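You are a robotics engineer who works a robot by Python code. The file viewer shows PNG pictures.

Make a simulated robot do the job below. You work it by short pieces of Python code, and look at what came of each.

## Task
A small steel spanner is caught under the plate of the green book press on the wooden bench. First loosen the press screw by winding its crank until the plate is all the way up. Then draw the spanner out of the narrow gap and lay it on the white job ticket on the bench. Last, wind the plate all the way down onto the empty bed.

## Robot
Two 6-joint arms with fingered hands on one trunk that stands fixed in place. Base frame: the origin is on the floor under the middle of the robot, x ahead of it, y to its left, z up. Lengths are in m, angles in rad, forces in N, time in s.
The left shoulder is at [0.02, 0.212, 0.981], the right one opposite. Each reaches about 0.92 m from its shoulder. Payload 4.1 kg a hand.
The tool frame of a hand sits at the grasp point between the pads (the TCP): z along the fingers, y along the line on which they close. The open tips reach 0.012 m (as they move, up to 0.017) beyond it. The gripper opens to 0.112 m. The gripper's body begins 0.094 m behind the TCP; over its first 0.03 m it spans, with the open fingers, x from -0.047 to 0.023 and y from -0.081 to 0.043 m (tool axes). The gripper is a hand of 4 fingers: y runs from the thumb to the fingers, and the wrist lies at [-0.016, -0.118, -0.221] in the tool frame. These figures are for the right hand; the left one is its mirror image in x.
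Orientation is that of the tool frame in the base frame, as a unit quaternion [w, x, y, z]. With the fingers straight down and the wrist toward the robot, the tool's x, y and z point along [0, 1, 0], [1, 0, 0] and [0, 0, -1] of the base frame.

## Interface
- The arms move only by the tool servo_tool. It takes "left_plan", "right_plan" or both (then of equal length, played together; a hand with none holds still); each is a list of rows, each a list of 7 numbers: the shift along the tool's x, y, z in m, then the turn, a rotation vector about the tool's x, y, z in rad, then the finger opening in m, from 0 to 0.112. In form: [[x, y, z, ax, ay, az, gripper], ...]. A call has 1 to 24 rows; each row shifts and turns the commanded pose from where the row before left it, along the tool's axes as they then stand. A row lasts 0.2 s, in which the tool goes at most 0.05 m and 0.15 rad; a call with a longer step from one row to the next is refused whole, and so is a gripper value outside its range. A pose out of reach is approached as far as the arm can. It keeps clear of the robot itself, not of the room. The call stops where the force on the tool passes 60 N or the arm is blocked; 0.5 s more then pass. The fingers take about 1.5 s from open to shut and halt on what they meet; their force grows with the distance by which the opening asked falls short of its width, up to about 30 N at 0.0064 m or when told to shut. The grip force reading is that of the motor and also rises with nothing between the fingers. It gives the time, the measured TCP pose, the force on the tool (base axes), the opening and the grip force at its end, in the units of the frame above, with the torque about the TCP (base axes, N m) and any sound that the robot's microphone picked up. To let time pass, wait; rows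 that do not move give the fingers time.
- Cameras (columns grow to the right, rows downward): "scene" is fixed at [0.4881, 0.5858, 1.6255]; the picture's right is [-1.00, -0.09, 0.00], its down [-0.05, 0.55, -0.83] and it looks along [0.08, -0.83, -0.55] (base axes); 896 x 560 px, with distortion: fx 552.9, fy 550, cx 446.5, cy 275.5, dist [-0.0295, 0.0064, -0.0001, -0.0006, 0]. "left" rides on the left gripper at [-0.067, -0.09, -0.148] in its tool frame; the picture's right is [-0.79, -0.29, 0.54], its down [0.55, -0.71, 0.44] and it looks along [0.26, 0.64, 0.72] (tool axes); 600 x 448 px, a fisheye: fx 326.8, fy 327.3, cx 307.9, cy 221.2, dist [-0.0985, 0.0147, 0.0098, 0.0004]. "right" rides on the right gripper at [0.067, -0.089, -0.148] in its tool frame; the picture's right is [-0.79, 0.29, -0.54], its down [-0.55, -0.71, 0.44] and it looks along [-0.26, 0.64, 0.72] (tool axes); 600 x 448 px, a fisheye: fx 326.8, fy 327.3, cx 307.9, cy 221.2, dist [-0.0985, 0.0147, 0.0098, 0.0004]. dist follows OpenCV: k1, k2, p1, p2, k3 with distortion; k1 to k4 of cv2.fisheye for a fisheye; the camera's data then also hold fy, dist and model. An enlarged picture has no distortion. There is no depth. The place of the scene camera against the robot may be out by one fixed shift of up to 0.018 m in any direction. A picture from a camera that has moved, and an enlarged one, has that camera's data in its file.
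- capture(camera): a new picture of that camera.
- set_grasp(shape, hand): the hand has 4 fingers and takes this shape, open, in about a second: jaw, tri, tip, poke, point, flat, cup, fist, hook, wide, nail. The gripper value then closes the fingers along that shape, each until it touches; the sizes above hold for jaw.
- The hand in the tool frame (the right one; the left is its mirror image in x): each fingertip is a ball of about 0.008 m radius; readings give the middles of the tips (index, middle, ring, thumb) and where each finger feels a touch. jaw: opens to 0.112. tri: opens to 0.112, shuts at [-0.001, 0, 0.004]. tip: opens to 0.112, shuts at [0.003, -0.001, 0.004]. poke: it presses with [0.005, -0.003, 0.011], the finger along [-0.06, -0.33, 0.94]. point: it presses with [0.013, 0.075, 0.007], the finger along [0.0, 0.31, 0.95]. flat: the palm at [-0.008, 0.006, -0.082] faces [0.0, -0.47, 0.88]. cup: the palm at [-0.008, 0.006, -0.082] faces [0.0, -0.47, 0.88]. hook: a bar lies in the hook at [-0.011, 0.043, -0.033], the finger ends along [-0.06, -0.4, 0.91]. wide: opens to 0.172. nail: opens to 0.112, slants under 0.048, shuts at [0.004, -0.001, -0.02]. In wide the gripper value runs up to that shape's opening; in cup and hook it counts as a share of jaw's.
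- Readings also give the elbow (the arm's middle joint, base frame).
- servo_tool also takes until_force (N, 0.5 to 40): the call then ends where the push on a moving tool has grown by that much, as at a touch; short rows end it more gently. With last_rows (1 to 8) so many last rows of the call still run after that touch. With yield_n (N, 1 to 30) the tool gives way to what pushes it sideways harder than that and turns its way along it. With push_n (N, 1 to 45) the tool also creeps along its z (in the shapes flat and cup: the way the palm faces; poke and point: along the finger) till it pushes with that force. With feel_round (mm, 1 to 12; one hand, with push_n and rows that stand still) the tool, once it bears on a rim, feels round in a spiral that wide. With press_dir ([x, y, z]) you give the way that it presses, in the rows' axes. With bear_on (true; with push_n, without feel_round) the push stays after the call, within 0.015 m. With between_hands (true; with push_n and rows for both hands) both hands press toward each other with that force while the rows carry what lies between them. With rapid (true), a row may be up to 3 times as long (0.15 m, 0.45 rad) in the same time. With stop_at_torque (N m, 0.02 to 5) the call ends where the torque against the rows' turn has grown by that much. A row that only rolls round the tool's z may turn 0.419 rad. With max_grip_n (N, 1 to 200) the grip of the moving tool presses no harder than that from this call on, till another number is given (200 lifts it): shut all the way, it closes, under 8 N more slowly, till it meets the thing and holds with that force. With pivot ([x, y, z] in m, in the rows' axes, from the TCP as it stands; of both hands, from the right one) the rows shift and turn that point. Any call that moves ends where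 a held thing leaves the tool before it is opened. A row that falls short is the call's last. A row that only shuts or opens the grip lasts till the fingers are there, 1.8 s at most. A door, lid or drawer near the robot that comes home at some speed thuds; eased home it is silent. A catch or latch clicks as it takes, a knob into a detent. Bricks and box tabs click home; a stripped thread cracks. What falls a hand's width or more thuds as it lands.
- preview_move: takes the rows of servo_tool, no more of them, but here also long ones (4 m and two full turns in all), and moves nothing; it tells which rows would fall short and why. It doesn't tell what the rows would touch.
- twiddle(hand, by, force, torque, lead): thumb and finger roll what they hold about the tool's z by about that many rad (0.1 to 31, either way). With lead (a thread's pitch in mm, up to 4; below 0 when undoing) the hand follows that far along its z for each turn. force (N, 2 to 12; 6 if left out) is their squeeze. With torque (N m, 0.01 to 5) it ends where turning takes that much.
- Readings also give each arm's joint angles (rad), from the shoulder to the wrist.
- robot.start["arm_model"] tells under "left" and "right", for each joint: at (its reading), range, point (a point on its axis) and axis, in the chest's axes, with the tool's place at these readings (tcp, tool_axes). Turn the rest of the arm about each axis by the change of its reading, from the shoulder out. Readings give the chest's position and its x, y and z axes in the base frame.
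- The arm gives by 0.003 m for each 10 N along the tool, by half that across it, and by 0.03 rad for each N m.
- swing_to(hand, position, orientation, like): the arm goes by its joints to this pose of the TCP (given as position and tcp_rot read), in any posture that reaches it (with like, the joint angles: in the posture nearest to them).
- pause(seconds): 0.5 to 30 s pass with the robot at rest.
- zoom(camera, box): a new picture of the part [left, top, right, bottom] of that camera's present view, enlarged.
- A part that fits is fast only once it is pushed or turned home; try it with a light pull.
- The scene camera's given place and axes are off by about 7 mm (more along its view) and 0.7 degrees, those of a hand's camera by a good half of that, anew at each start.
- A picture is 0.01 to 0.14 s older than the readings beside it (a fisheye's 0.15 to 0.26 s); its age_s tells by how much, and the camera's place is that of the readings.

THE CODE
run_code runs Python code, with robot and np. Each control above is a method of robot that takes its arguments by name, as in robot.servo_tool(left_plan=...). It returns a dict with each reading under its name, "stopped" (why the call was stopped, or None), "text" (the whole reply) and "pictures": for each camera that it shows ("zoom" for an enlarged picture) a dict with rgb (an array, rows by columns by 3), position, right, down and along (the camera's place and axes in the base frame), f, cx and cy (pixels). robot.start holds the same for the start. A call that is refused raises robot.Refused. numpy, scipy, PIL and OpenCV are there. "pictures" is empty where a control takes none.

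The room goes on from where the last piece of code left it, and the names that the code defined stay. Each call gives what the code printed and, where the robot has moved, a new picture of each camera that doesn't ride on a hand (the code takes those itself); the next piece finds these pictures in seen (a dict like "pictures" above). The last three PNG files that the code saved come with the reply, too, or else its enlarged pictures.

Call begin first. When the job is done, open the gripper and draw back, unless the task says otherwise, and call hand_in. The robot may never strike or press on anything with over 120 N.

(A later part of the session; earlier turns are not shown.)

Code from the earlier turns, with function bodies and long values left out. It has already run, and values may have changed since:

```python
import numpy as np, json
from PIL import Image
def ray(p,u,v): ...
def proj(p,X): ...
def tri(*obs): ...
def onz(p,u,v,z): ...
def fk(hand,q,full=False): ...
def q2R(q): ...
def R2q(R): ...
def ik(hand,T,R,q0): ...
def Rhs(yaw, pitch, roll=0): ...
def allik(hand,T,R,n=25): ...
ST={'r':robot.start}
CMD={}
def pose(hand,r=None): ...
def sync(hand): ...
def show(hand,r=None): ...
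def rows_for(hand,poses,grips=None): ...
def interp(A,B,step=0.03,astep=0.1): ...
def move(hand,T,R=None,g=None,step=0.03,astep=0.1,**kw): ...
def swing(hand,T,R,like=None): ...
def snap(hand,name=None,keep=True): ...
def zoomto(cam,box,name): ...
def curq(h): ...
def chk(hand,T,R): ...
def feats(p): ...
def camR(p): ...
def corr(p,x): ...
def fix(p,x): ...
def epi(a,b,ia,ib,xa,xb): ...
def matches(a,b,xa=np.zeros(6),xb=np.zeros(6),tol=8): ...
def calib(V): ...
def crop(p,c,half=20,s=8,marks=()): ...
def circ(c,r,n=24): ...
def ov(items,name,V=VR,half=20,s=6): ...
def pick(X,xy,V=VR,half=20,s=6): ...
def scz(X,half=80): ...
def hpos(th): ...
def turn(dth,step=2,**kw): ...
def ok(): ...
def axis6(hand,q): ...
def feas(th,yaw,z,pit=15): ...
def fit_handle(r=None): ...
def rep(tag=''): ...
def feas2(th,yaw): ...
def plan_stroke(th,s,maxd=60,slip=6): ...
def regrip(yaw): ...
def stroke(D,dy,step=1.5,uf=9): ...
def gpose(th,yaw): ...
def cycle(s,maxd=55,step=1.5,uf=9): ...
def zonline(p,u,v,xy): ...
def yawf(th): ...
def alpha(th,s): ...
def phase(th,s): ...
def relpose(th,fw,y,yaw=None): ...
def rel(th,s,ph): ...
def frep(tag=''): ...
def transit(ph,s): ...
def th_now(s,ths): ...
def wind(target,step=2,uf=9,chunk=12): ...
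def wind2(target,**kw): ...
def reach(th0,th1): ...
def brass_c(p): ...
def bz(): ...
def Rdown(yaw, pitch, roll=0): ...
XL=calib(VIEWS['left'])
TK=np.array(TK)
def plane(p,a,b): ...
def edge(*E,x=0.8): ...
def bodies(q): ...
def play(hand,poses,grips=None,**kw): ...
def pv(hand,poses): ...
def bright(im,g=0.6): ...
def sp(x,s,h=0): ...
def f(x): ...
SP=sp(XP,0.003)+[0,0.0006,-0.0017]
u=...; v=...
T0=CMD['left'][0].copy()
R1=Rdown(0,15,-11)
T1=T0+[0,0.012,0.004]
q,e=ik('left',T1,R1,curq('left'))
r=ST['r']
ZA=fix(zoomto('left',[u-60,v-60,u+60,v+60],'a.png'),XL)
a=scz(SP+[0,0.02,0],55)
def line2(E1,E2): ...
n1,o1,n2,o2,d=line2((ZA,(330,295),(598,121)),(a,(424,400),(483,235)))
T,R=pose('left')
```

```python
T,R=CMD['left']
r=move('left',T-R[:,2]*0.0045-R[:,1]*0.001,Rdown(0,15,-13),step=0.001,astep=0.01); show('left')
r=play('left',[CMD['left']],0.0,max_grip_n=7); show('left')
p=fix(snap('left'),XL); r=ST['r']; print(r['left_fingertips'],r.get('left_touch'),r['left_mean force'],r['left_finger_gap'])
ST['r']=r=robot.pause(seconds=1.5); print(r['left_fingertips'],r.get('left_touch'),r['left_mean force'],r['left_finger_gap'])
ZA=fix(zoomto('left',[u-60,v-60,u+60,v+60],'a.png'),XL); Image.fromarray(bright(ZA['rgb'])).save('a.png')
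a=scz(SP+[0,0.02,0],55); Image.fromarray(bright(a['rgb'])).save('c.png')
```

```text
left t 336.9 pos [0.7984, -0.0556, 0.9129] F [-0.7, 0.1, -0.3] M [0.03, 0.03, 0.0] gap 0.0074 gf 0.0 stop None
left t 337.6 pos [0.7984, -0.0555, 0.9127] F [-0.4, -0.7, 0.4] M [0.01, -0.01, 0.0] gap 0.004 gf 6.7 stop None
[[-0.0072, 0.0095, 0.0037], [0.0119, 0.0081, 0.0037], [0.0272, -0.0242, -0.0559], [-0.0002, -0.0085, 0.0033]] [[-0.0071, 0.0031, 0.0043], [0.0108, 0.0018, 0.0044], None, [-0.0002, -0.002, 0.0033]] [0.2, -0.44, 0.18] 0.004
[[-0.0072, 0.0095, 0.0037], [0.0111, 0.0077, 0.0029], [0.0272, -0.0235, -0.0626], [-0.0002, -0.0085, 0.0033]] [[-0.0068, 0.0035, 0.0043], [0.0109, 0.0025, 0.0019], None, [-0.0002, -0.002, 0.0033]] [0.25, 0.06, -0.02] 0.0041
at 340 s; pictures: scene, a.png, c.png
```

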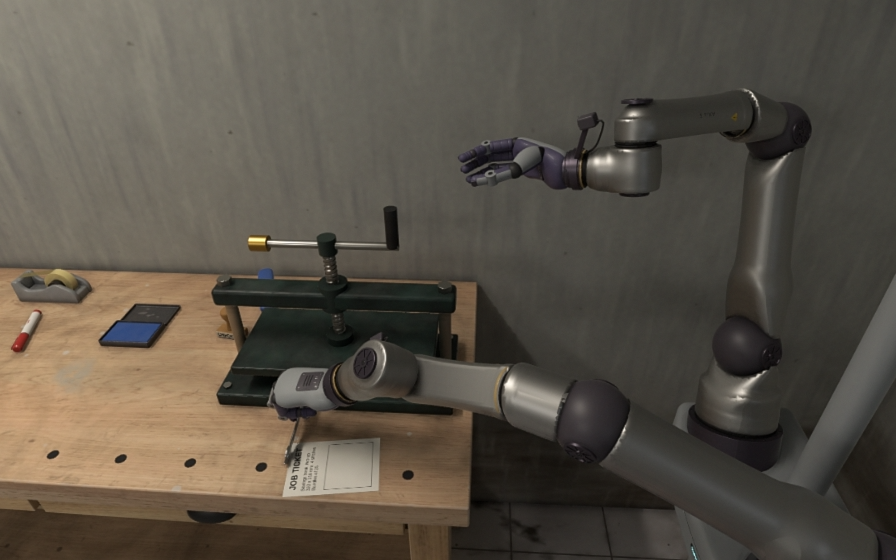

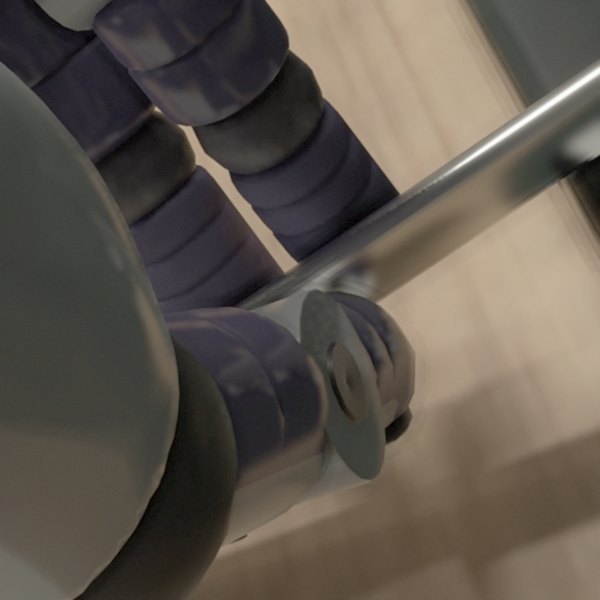

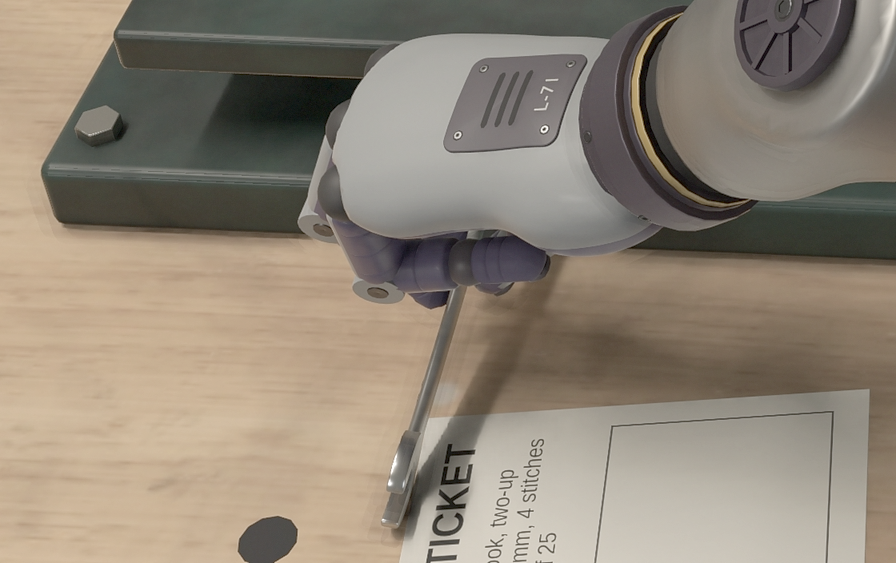

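```python
def lrep():
    r=ST['r']; print(r['left_position'],r['left_ft_force'],r['left_finger_gap'],r['left_gripper_force'],r.get('left_touch'),r['left_joint angles'],r['stopped'] or '')
r=play('left',[CMD['left']]*2,0.0,max_grip_n=12); lrep()
T=CMD['left'][0].copy(); R2=Rdown(0,15,-8)
print(chk('left',T+[0,0.003,0.006],R2),chk('left',T+[0,0.11,0.006],R2))
r=move('left',T+[0,0.003,0.006],R2,step=0.001,astep=0.015,until_force=3); lrep()
if not r['stopped'] and r.get('left_touch'):
    r=move('left',T+[0.001,0.04,0.006],R2,step=0.004,until_force=3); lrep()
p=fix(snap('left','b.png'),XL)
a=scz(SP+[0,0.05,0],65); Image.fromarray(bright(a['rgb'])).save('c.png')
```

```text
[0.7985, -0.0556, 0.9126] [-0.4, 0.4, -0.4] 0.0025 12.4 [[-0.0068, 0.0044, 0.0042], [0.0115, 0.0027, 0.0024], None, [0.0001, -0.0007, 0.0033]] [-0.394, 1.208, 0.0, 0.92, -1.15, 0.377, 1.237] 
(np.float64(1.016870448473684e-09), array([-0.426 ,  1.2374,  0.    ,  0.8321, -1.1005,  0.4901,  1.139 ])) (np.float64(2.4594394548920463e-11), array([-0.2531,  1.0415,  0.    ,  1.1569, -1.3662,  0.3089,  1.326 ]))
[0.7979, -0.0507, 0.9185] [0.5, 0.2, -0.8] 0.0021 12.2 [[-0.0071, 0.0026, 0.0038], [0.0105, 0.0026, 0.0038], None, [0.0, -0.0022, 0.0025]] [-0.424, 1.23, 0.0, 0.845, -1.112, 0.487, 1.15] 
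[0.7992, -0.0158, 0.9187] [-0.1, 1.2, -0.3] 0.0031 12.0 [[-0.007, 0.0034, 0.0041], [0.011, 0.0021, 0.0028], None, [-0.0001, -0.0019, 0.0029]] [-0.365, 1.154, 0.0, 0.979, -1.211, 0.417, 1.229]
at 345 s; pictures: scene, b.png, c.png
```

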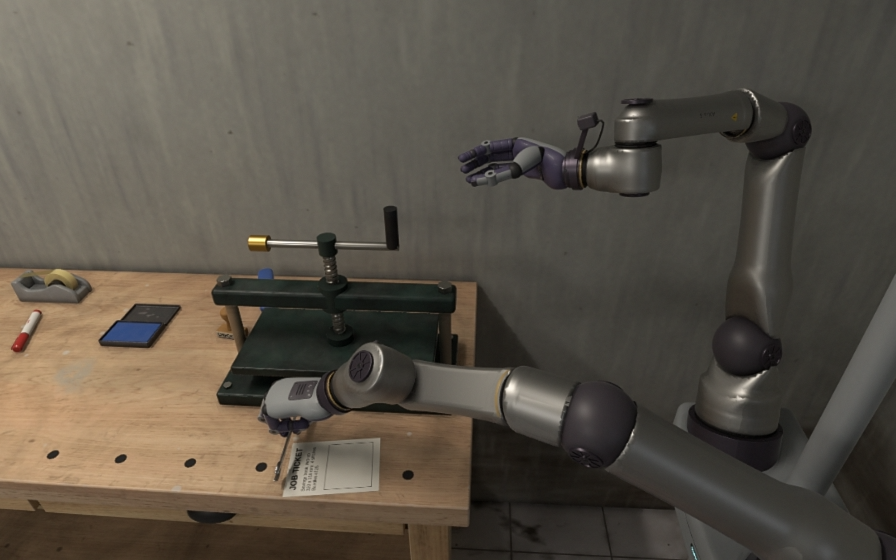

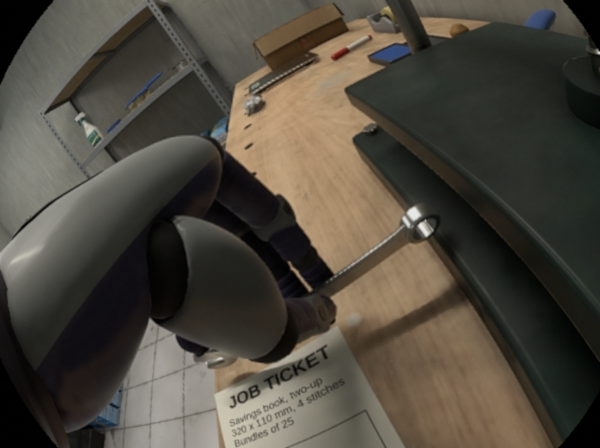

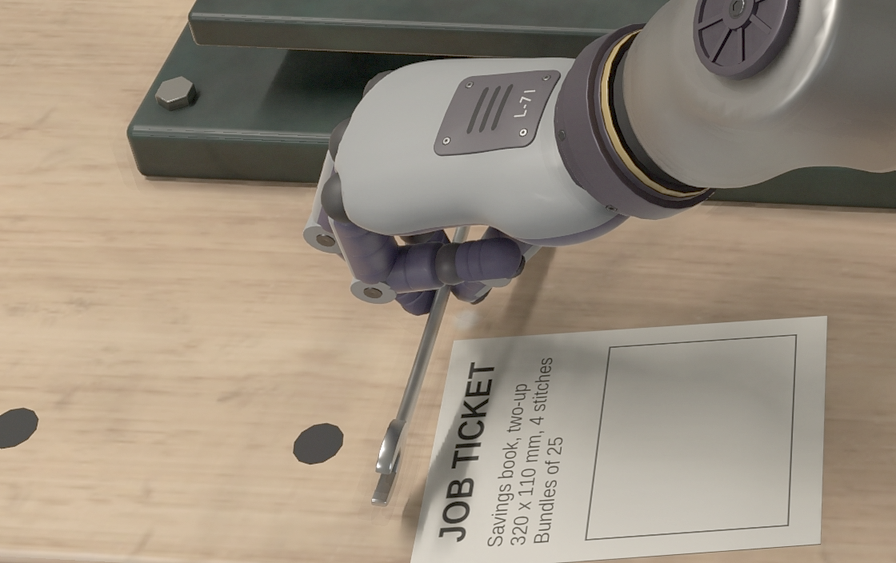

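```python
def intool(p,u,v,y=0.001):
    T,R=pose('left'); o,d=ray(p,u,v); o=R.T@(o-T); d=R.T@d; return o+d*(y-o[1])/d[1]
print('ring',intool(p,425,225,-0.003),'head',intool(p,214,360,-0.002))
r=move('left',CMD['left'][0]+[-0.005,0.035,0.002],step=0.004,until_force=3); lrep()
p=fix(snap('left'),XL)
ZA=fix(zoomto('left',[170,130,470,430],'a.png'),XL); Image.fromarray(bright(ZA['rgb'])).save('a.png')
a=scz(CMD['left'][0],65); Image.fromarray(bright(a['rgb'])).save('c.png')
```

```text
ring [-0.0692 -0.003  -0.0035] head [ 0.097  -0.002   0.0113]
[0.7941, 0.0195, 0.9199] [0.0, -0.9, -0.7] 0.0031 11.6 [[-0.0078, 0.0035, 0.0038], [0.0103, 0.0026, 0.0036], None, [0.0, -0.0019, 0.0034]] [-0.305, 1.068, 0.0, 1.131, -1.367, 0.353, 1.361]
at 348 s; pictures: scene, a.png, c.png
```

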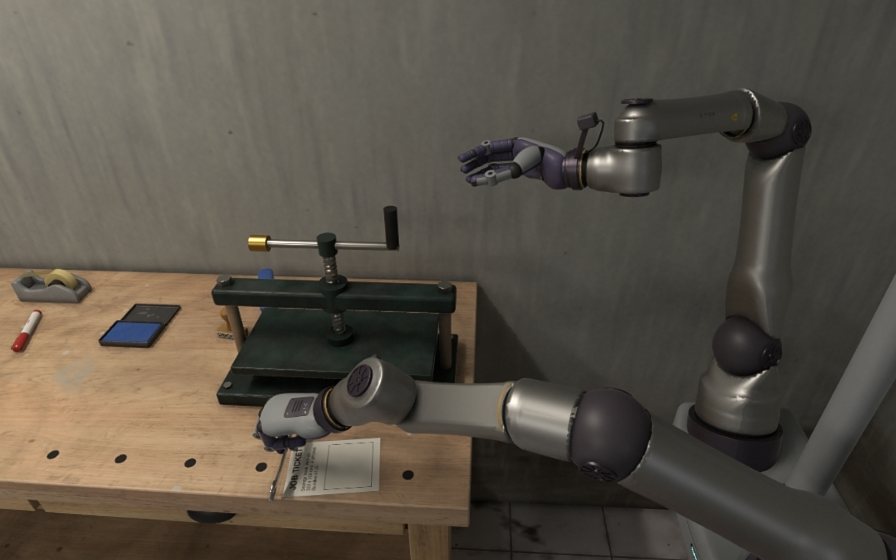

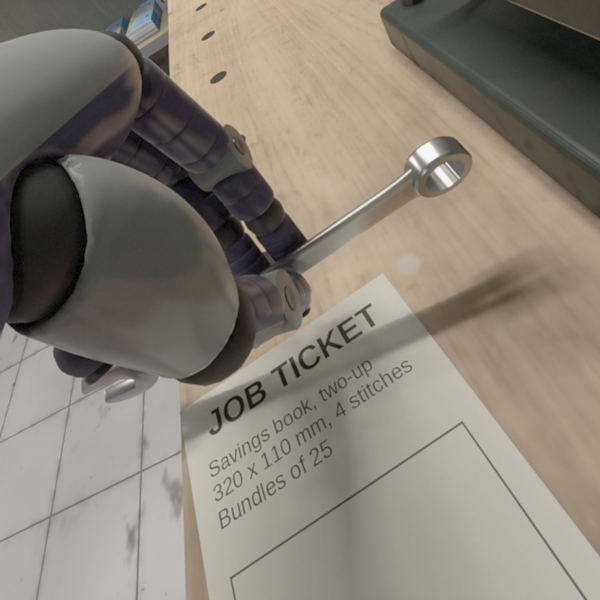

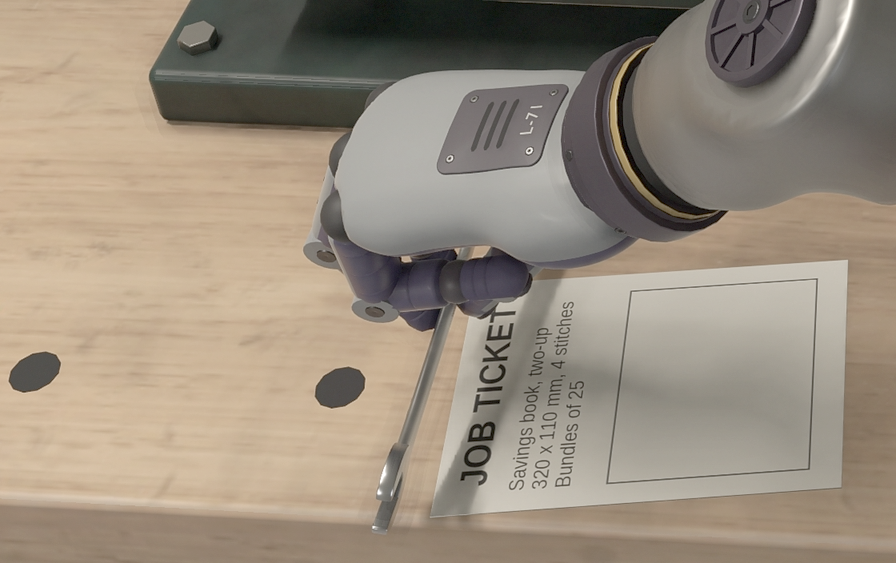

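```python
TC=TK.mean(0); ZB=0.8797
def place_pose(yaw,pit,roll,h):
    R=Rdown(yaw,pit,roll); ex=R[:,0]*[1,1,0]; ex/=np.linalg.norm(ex); ey=np.array([ex[1],-ex[0],0])
    mid=np.r_[TC[:2],ZB+h]+0.011*ey
    return mid-R@[0.010,0.001,0.0035],R
way=[CMD['left'],(np.array([0.755,0.025,0.935]),Rdown(0,2,6)),place_pose(-25,0,6.5,0.05),place_pose(-52,3,6.5,0.04),place_pose(-52,8,6.5,0.013)]
q=curq('left'); PP=[]
for A_,B_ in zip(way,way[1:]):
    seg=interp(A_,B_,0.008,0.04); PP.append(seg)
    for i,(t,r_) in enumerate(seg):
        q,e=ik('left',t,r_,q)
        if i%3==0 or i==len(seg)-1: print(t,q,round(e,4),bodies(q)['d'],bodies(q)['elbow'])
    print(len(seg))
```

```text
[0.7903 0.0201 0.9222] [-0.3293  1.0766  0.      1.0919 -1.2384  0.4052  1.2272] 0.0 0.6344 [0.3474 0.1574 1.1558]
[0.7771 0.0219 0.927 ] [-0.3807  1.1021  0.      0.9723 -1.0086  0.5792  0.9694] 0.0 0.6431 [0.3445 0.1375 1.1536]
[0.7638 0.0238 0.9318] [-0.4199  1.1493  0.      0.8185 -0.8821  0.7694  0.795 ] 0.0 0.6534 [0.3447 0.1177 1.1432]
[0.755 0.025 0.935] [-0.4426  1.2026  0.      0.6742 -0.8229  0.9123  0.6883] 0.0 0.6609 [0.3466 0.102  1.1286]
9
[0.7524 0.024  0.9347] [-0.4398  1.175   0.      0.7302 -0.8161  0.875   0.6665] 0.0 0.6578 [0.3444 0.1074 1.1372]
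[0.7444 0.0209 0.9339] [-0.4325  1.1172  0.      0.8381 -0.7706  0.7907  0.5616] 0.0 0.6499 [0.3392 0.1193 1.1546]
[0.7365 0.0178 0.9331] [-0.4264  1.0803  0.      0.8947 -0.6934  0.7355  0.4147] 0.0 0.6437 [0.3355 0.1275 1.1653]
[0.7286 0.0147 0.9323] [-0.421   1.0567  0.      0.9169 -0.5891  0.7073  0.2362] 0.0 0.6392 [0.3331 0.1332 1.1718]
[0.7259 0.0136 0.932 ] [-0.4192  1.0513  0.      0.918  -0.5498  0.704   0.1715] 0.0 0.6381 [0.3326 0.1347 1.1733]
11
[0.7254 0.0136 0.9312] [-0.4135  1.047   0.      0.919  -0.5095  0.6923  0.1049] 0.0 0.637 [0.3328 0.1371 1.174 ]
[0.7237 0.0135 0.9287] [-0.3959  1.0418  0.      0.9011 -0.3722  0.6804 -0.1126] 0.0 0.6349 [0.3344 0.1432 1.1736]
[0.722  0.0133 0.9262] [-0.3763  1.0473  0.      0.8568 -0.2247  0.7029 -0.3405] 0.0 0.6349 [0.3377 0.1481 1.1699]
[0.7203 0.0132 0.9237] [-0.3547  1.0628  0.      0.7915 -0.0855  0.7569 -0.5583] 0.0 0.6369 [0.3425 0.1519 1.1628]
[0.7192 0.0131 0.922 ] [-0.3396  1.0792  0.      0.737  -0.0034  0.8083 -0.6911] 0.0 0.6393 [0.3466 0.1538 1.1561]
12
[0.7192 0.0132 0.9152] [-0.3308  1.0632  0.      0.795   0.0216  0.7489 -0.7148] 0.0 0.6336 [0.3453 0.1591 1.16  ]
[0.7192 0.0133 0.8949] [-0.3029  1.0357  0.      0.9227  0.1212  0.6006 -0.8147] 0.0 0.6177 [0.3443 0.1721 1.1653]
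4
at 348 s; pictures: none, as the robot has not moved
```

```python
for T,R in [(np.array([0.742,0.025,0.932]),Rdown(0,4,6)),place_pose(-25,2,6.5,0.045),place_pose(-52,5,6.5,0.03)]:
    r=move('left',T,R,step=0.007,astep=0.04,until_force=4); lrep()
    if r['stopped']: break
p=fix(snap('left','b.png'),XL)
ZA=fix(zoomto('left',[170,130,470,430],'a.png'),XL); Image.fromarray(bright(ZA['rgb'])).save('a.png')
a=scz(TC,65); Image.fromarray(bright(a['rgb'])).save('c.png')
```

```text
[0.7409, 0.026, 0.9323] [0.9, 0.2, -1.5] 0.0028 12.0 [[-0.0065, 0.0029, 0.0033], [0.0105, 0.002, 0.0031], None, [0.0013, -0.0027, 0.0032]] [-0.438, 1.068, 0.0, 1.014, -1.009, 0.763, 0.932] 
[0.7259, 0.0147, 0.9282] [-0.6, -1.3, -0.7] 0.0028 11.8 [[-0.0072, 0.0029, 0.004], [0.0103, 0.0013, 0.0032], None, [0.0006, -0.0018, 0.0031]] [-0.41, 1.016, 0.0, 1.026, -0.613, 0.604, 0.234] 
[0.719, 0.014, 0.9118] [0.4, 0.8, 0.6] 0.0 11.7 [[-0.0072, 0.0024, 0.0042], [0.0111, 0.0016, 0.0037], None, [0.001, -0.0022, 0.0032]] [-0.325, 1.051, 0.0, 0.826, 0.04, 0.716, -0.738]
at 356 s; pictures: scene, b.png, a.png, c.png
```

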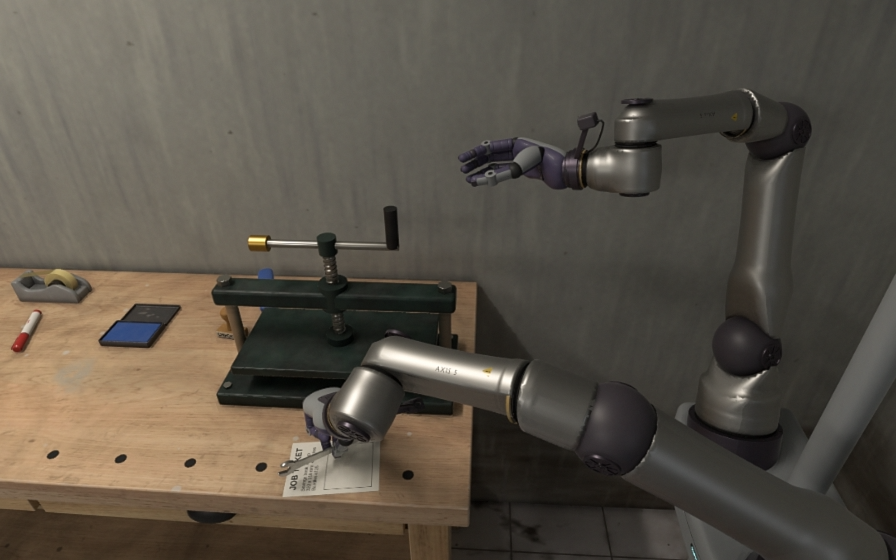

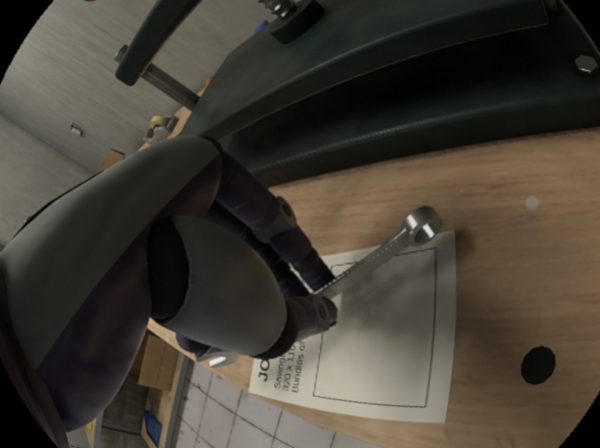

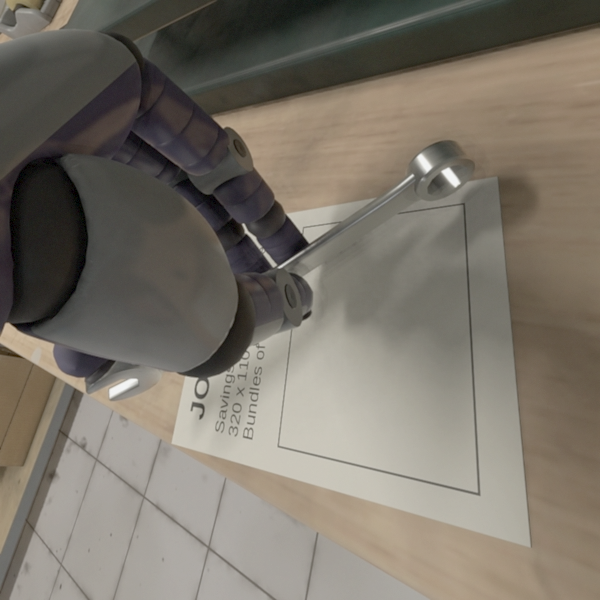

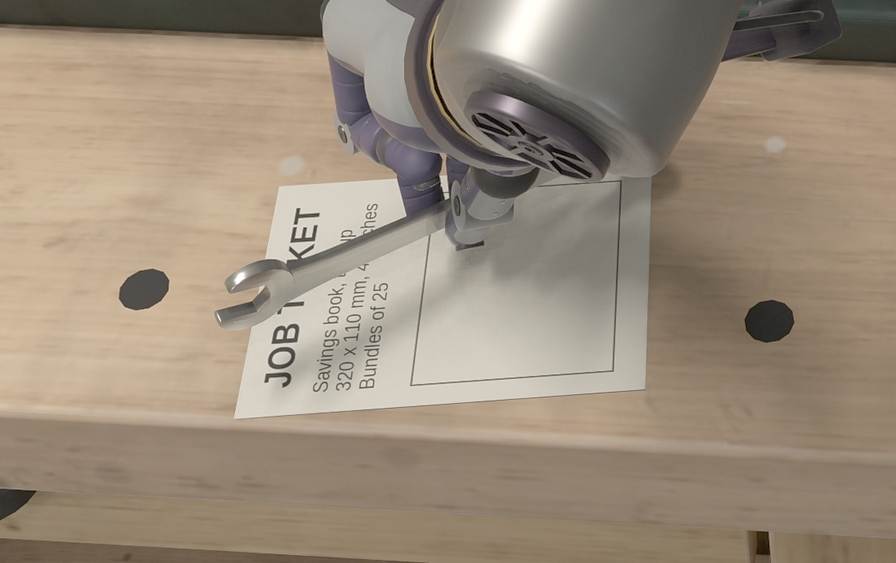

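```python
eu=(TK[3]-TK[0]+TK[2]-TK[1]); eu[2]=0; eu/=np.linalg.norm(eu); ev=np.array([-eu[1],eu[0],0])
def tf(X): return np.round([(X-TC)@eu,(X-TC)@ev,X[2]-ZB],4)
T,R=pose('left')
for nm,o in {'lowjaw':[(a,219,318),(ZA,108,396)],'upjaw':[(a,228,284),(ZA,86,386)]}.items():
    X,e=tri(*o); print(nm,tf(X),e,R.T@(X-T))
rg=R@intool(ZA,447,181,-0.004)+T; print('ring',tf(rg),'tcp',tf(T))
```

```text
lowjaw [0.0747 0.0393 0.0388] [0.0003, 0.0003] [ 0.0946 -0.007   0.0035]
upjaw [0.0696 0.0364 0.0531] [0.0005, 0.0005] [ 0.0904 -0.0058 -0.0113]
ring [-0.0639 -0.0414  0.0212] tcp [-0.0044 -0.0126  0.0318]
at 356 s; pictures: none, as the robot has not moved
```

```python
T=CMD['left'][0]+0.005*eu-0.005*ev; RP=Rdown(-52,10,0)
r=move('left',T+[0,0,-0.005],RP,step=0.002,astep=0.02,until_force=2.5); lrep()
ST['r']=robot.pause(seconds=1); print(ST['r']['left_mean force'])
if not r['stopped']:
    r=move('left',np.r_[T[:2],ZB+0.0145],RP,step=0.001,until_force=2.0); lrep()
p=fix(snap('left'),XL); print(ST['r']['left_mean force'])
ZA=fix(zoomto('left',[170,130,470,430],'a.png'),XL); Image.fromarray(bright(ZA['rgb'])).save('a.png')
a=scz(TC,65); Image.fromarray(bright(a['rgb'])).save('c.png')
```

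```text
[0.7242, 0.0111, 0.9065] [0.7, -0.2, -0.3] 0.0 12.1 [[-0.0063, 0.0015, 0.0038], [0.011, 0.0028, 0.0036], None, [0.0007, -0.0024, 0.0041]] [-0.267, 1.108, 0.0, 0.682, 0.25, 0.812, -0.859] 
[0.02, 0.05, -0.7]
STOPPED stopped in row 13 (left hand): the force on the tool changed by as much as was asked; the commanded pose now lies on the row's line, as far along as the tool got
[0.7242, 0.0102, 0.8958] [-0.4, -0.4, 0.4] 0.0 11.8 [[-0.0069, 0.0026, 0.0038], [0.012, 0.0016, 0.0037], None, [0.0005, -0.0028, 0.0042]] [-0.262, 1.112, 0.0, 0.71, 0.26, 0.784, -0.876] stopped in row 13 (left hand): the force on the tool changed by as much as was asked; the commanded pose now lies on the row's line, as far along as the tool got
[-0.07, -0.31, 0.37]
at 363 s; pictures: scene, a.png, c.png
```

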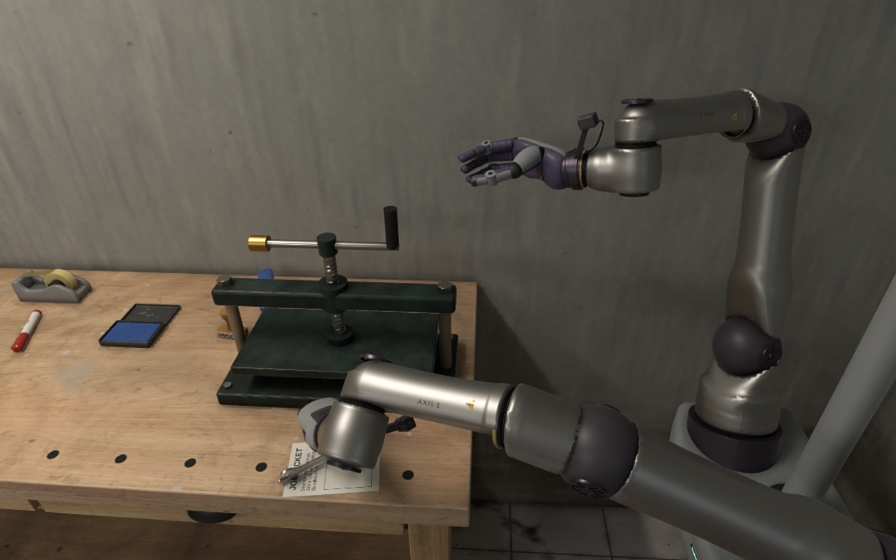

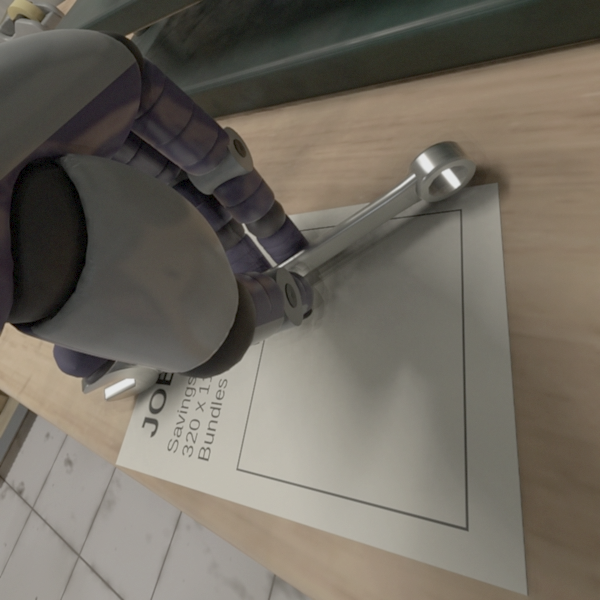

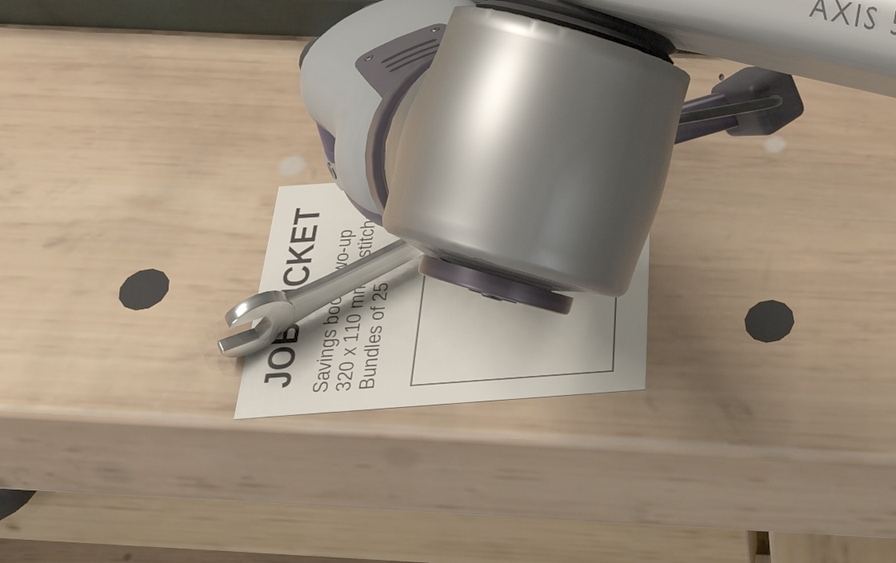

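```python
T,R=pose('left')
for nm,o in {'lowjaw':[(a,222,347),(ZA,107,395)],'upjaw':[(a,229,319),(ZA,84,386)]}.items():
    X,e=tri(*o); print(nm,tf(X),e)
print('ring',tf(R@intool(ZA,447,181,-0.002)+T))
def snd(r): return [l for l in r['text'].split('\n') if any(w in l.lower() for w in ['sound','hear','microph','click','thud'])]
ims=[]
for g in (0.007,0.011,0.015,0.019):
    r=play('left',[CMD['left']]*3,g); print(g,r['left_finger_gap'],r['left_mean force'],snd(r))
    ims.append(bright(robot.zoom(camera='left',box=[170,130,470,430])['pictures']['zoom']['rgb']))
Image.fromarray(np.vstack([np.hstack(ims[:2]),np.hstack(ims[2:])])).save('m.png')
a=scz(TC,65); Image.fromarray(bright(a['rgb'])).save('c.png')
```

```text
lowjaw [0.0792 0.032  0.0117] [0.0011, 0.0011]
upjaw [0.0742 0.0318 0.0269] [0.0011, 0.0011]
ring [-0.0612 -0.0495  0.0076]
0.007 0.0055 [-0.12, -0.29, 0.7] []
0.011 0.0104 [0.61, -0.33, 2.28] []
0.015 0.0167 [0.27, -0.79, 3.11] []
0.019 0.0188 [0.51, -0.71, 3.43] []
at 368 s; pictures: scene, m.png, c.png
```

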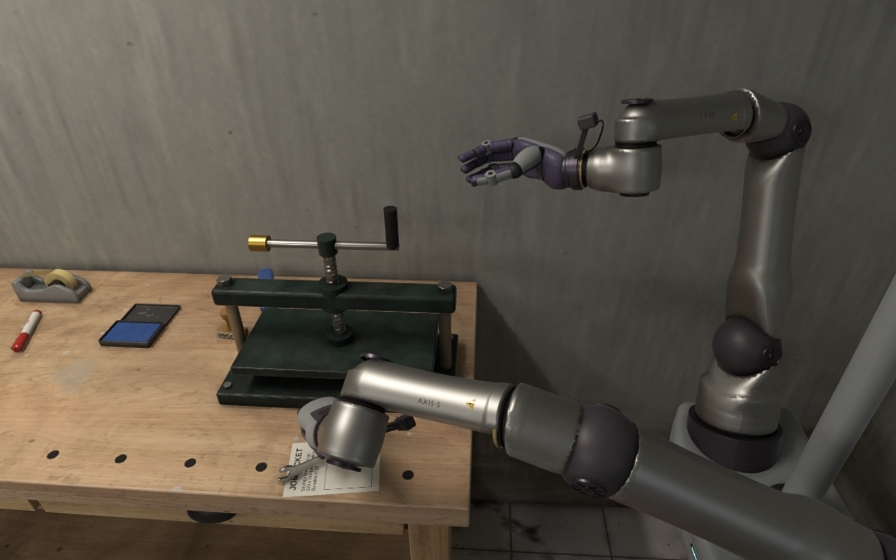

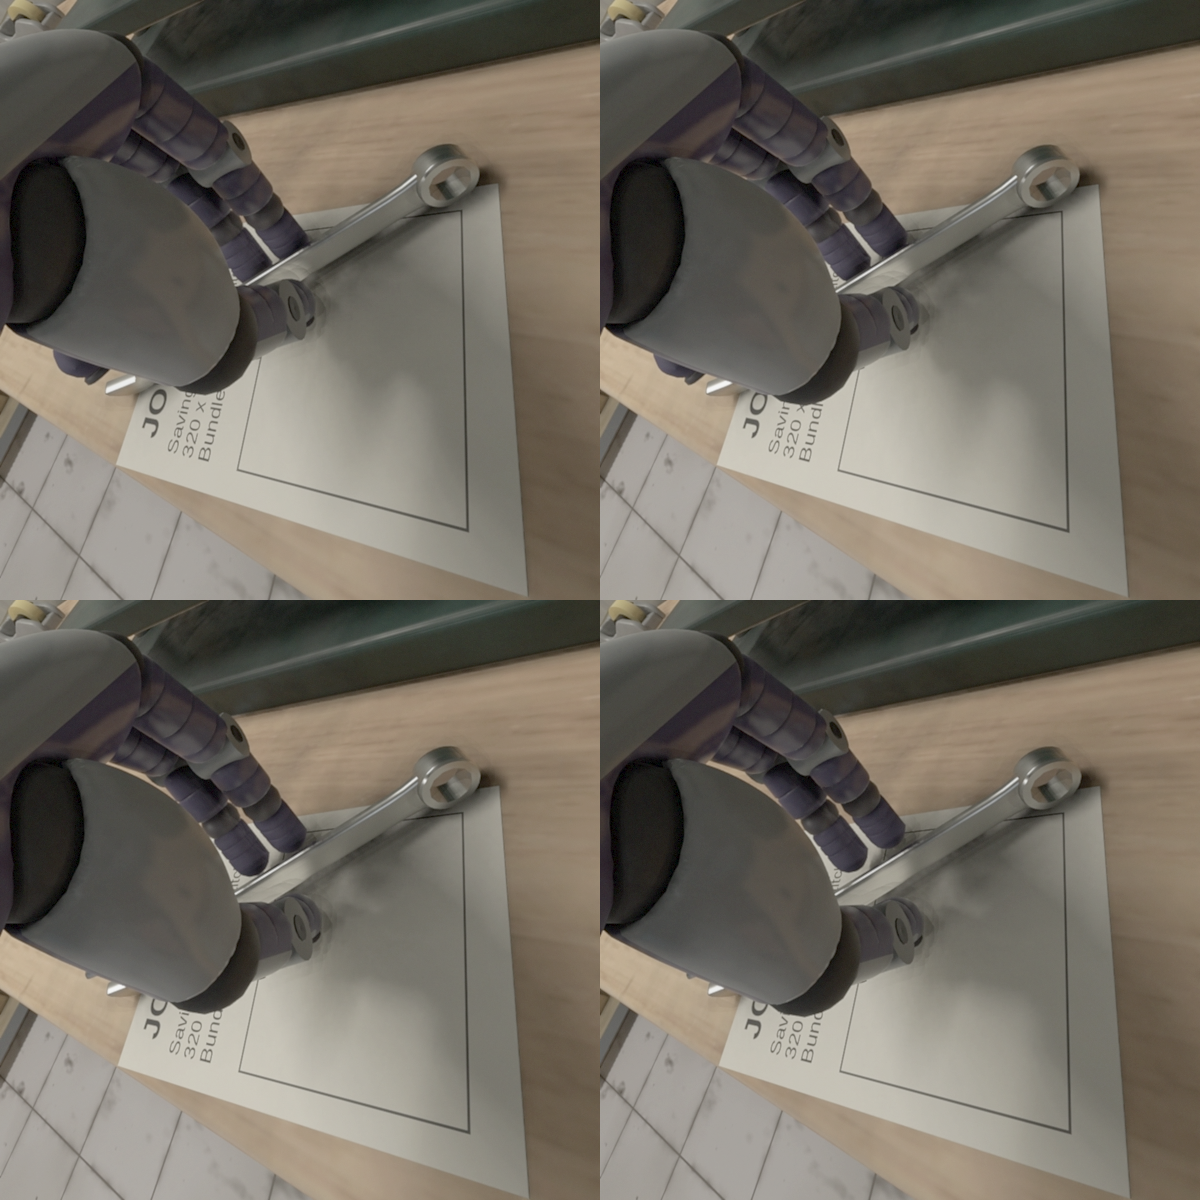

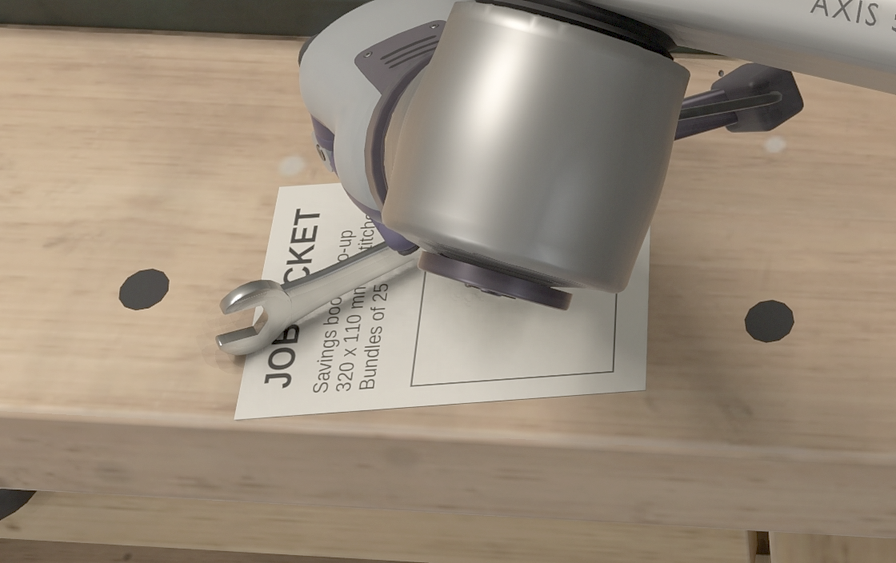

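```python
T=CMD['left'][0].copy(); R3=Rdown(-52,4,0)
r=move('left',T+[0,0,0.0045],R3,step=0.001,astep=0.02); lrep()
r=play('left',[CMD['left']]*3,0.04); print(r['left_mean force'],snd(r)); lrep()
ims=[bright(robot.zoom(camera='left',box=[170,130,470,430])['pictures']['zoom']['rgb'])]
a=scz(TC,65); Image.fromarray(bright(a['rgb'])).save('c.png'); Image.fromarray(ims[0]).save('a.png')
```

```text
[0.7238, 0.0095, 0.9003] [0.3, -0.6, 0.3] 0.0183 0.1 None [-0.295, 1.22, 0.0, 0.45, 0.115, 1.002, -0.726] 
[-0.12, 0.03, -0.2] []
[0.7237, 0.0097, 0.9001] [-0.4, -0.1, 0.5] 0.0379 0.0 None [-0.295, 1.22, 0.0, 0.452, 0.115, 1.002, -0.726]
at 371 s; pictures: scene, c.png, a.png
```

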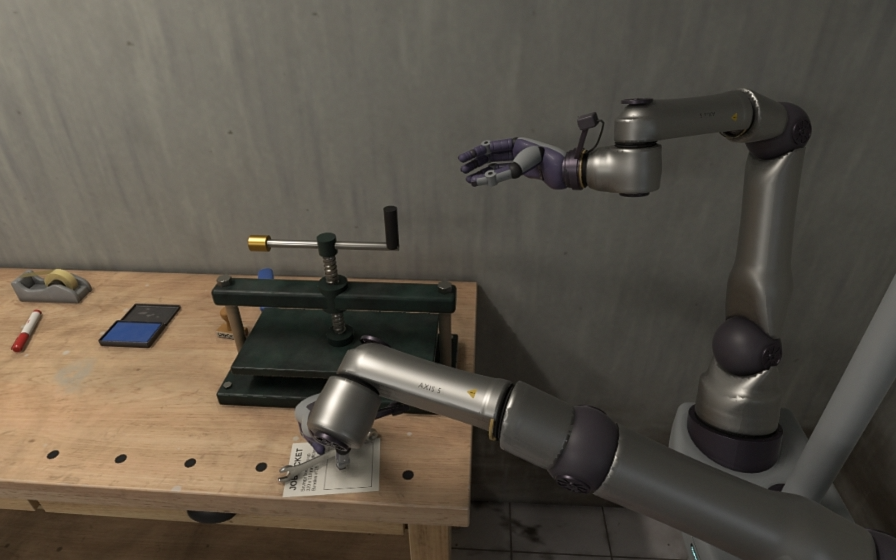

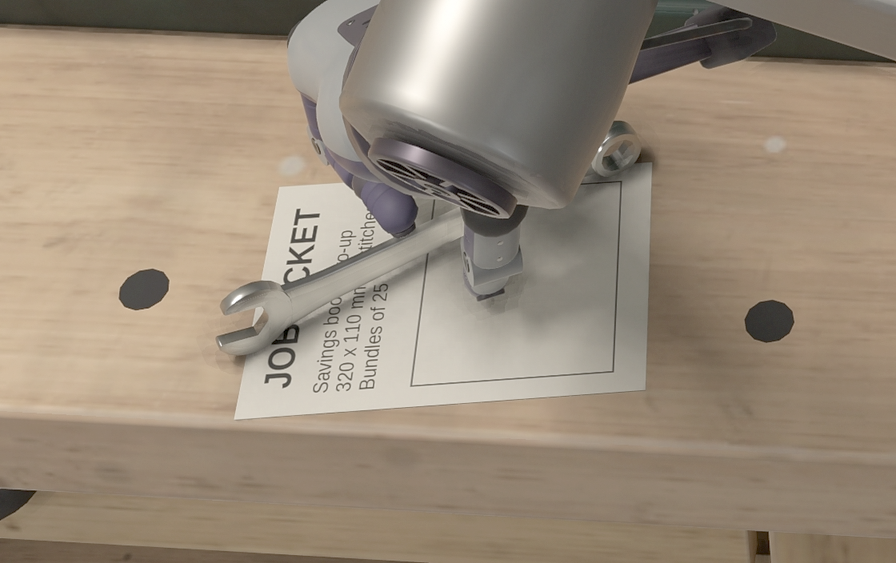

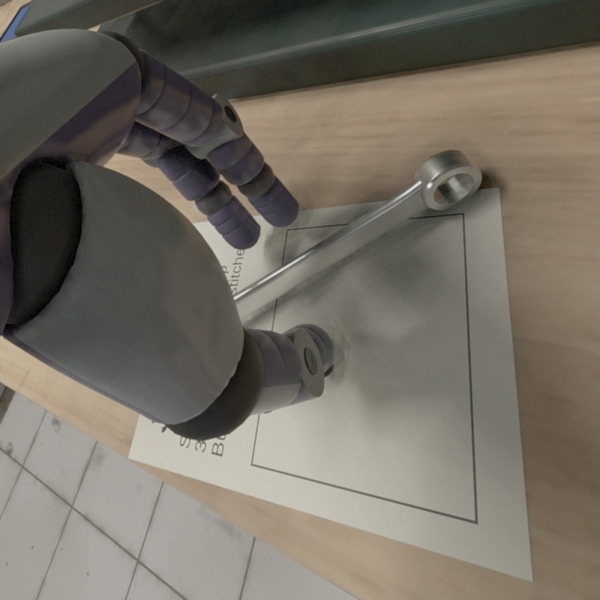

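```python
T,R=CMD['left']; ey=R[:,1]*[1,1,0]; ey/=np.linalg.norm(ey)
ims=[]
for d in (0.016,0.021,0.026):
    r=move('left',T-ey*d,step=0.0012,until_force=3); lrep(); print(snd(r))
    robot.pause(seconds=0.5)
    ims.append(bright(robot.zoom(camera='left',box=[170,130,470,430])['pictures']['zoom']['rgb']))
    if r['stopped']: break
Image.fromarray(np.hstack(ims)).save('m.png')
a=scz(TC,65); Image.fromarray(bright(a['rgb'])).save('c.png')
```

```text
[0.7147, 0.0216, 0.9009] [-0.2, -0.1, 1.4] 0.0379 0.0 None [-0.283, 1.133, 0.0, 0.632, 0.129, 0.911, -0.754] 
[]
[0.7122, 0.0256, 0.9003] [0.7, 0.0, -0.2] 0.0379 0.1 None [-0.278, 1.108, 0.0, 0.679, 0.134, 0.888, -0.764] 
[]
[0.707, 0.0307, 0.9004] [0.0, -0.8, 0.4] 0.0379 0.0 None [-0.272, 1.084, 0.0, 0.728, 0.14, 0.866, -0.773] 
[]
at 378 s; pictures: scene, m.png, c.png
```

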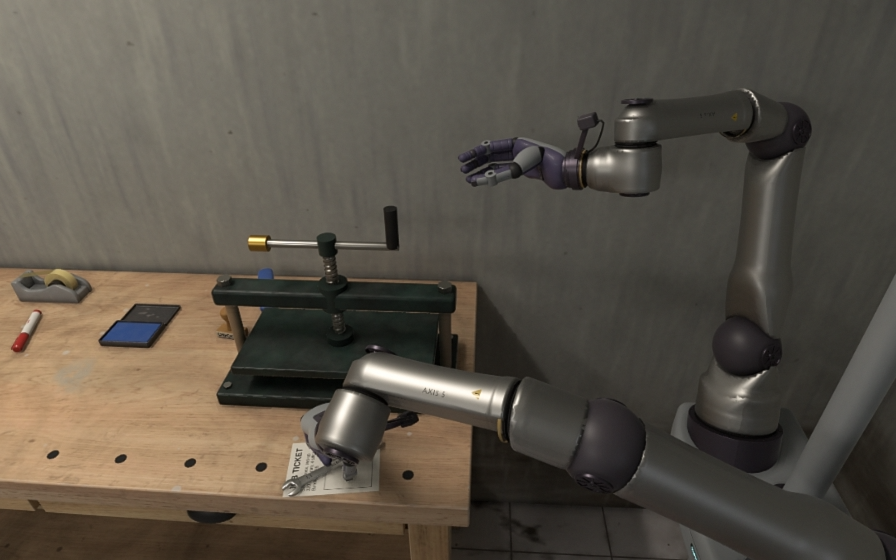

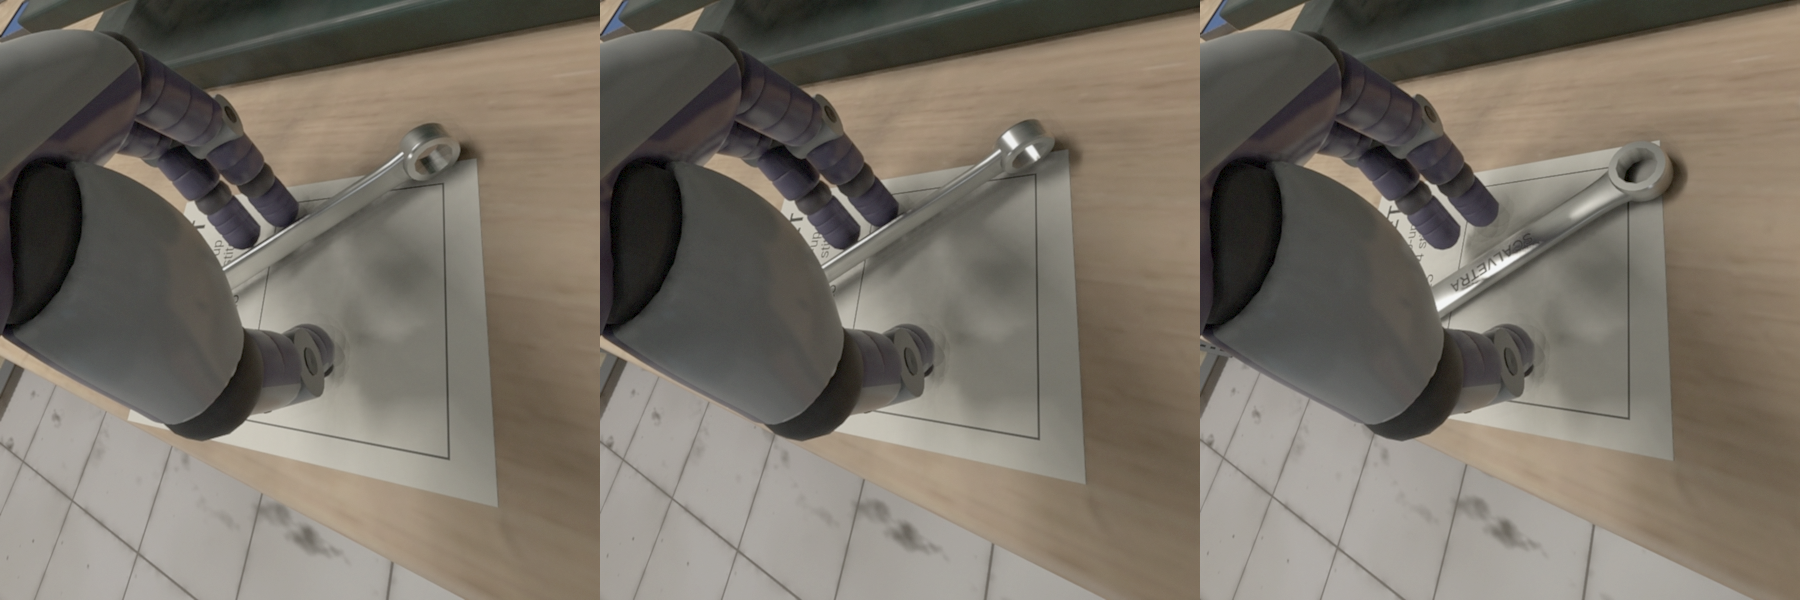

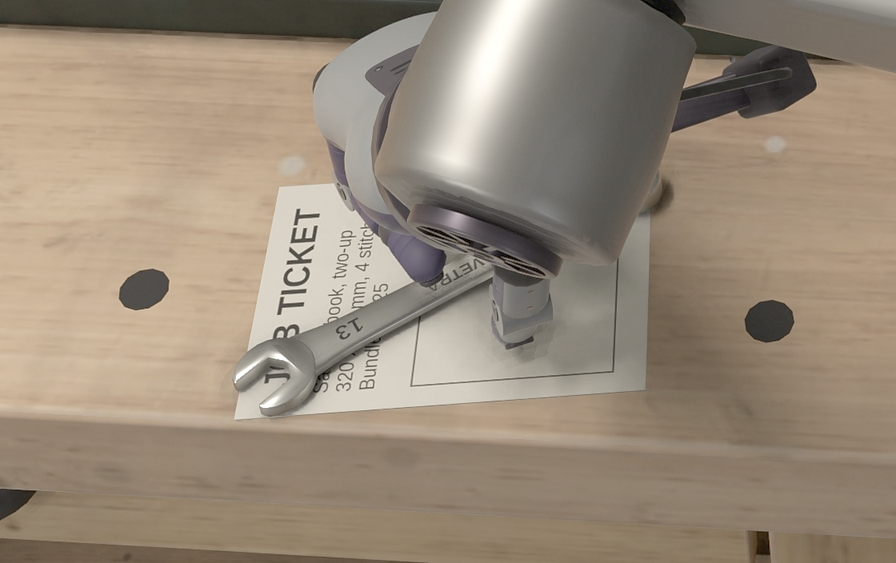

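```python
T,R=CMD['left']
way=[(T+[-0.003,0,0.025],Rdown(-50,6,0)),(np.array([0.65,0.08,0.99]),Rdown(-35,2,0))]
for T,R in way:
    print(chk('left',T,R)); r=move('left',T,R,step=0.008,astep=0.04,until_force=4); lrep()
    if r['stopped']: break
p=fix(snap('left','b.png'),XL)
if not r['stopped']:
    for T,R in [(np.array([0.52,0.20,1.08]),Rdown(-15,0,0)),(np.array([0.36,0.32,1.15]),Rdown(-10,0,0))]:
        print(chk('left',T,R)); r=move('left',T,R,step=0.02,astep=0.05); lrep()
        if r['stopped']: break
a=scz(TC+[0,-0.04,0],80); Image.fromarray(a['rgb']).save('c.png')
```

```text
(np.float64(7.279065660226704e-09), array([-0.2824,  1.0136,  0.    ,  0.8154,  0.1506,  0.8053, -0.7514]))
[0.7046, 0.0302, 0.9272] [0.5, 0.5, 0.2] 0.0379 0.1 None [-0.283, 1.021, 0.0, 0.792, 0.148, 0.822, -0.747] 
(np.float64(1.0011623549988678e-08), array([-0.3354,  0.7029,  0.    ,  1.2634, -0.1696,  0.6431, -0.2662]))
[0.6504, 0.0786, 0.9921] [0.0, -0.5, -0.6] 0.0379 0.0 None [-0.339, 0.707, 0.0, 1.246, -0.173, 0.656, -0.26] 
(np.float64(1.1236990522265393e-09), array([-0.3345,  0.1958,  0.    ,  1.7709, -0.5185,  0.6794,  0.2858]))
[0.5198, 0.1992, 1.0815] [-0.6, 0.5, 0.7] 0.0379 0.0 None [-0.337, 0.201, 0.0, 1.754, -0.515, 0.693, 0.291] 
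(np.float64(1.183124093103064e-08), array([-0.2508, -0.2728,  0.    ,  1.8905, -0.3955,  0.9681,  0.0939]))
[0.3614, 0.3181, 1.1533] [0.6, 0.4, 0.1] 0.0379 0.1 None [-0.258, -0.26, 0.0, 1.864, -0.393, 0.991, 0.099]
at 390 s; pictures: scene, b.png, c.png
```

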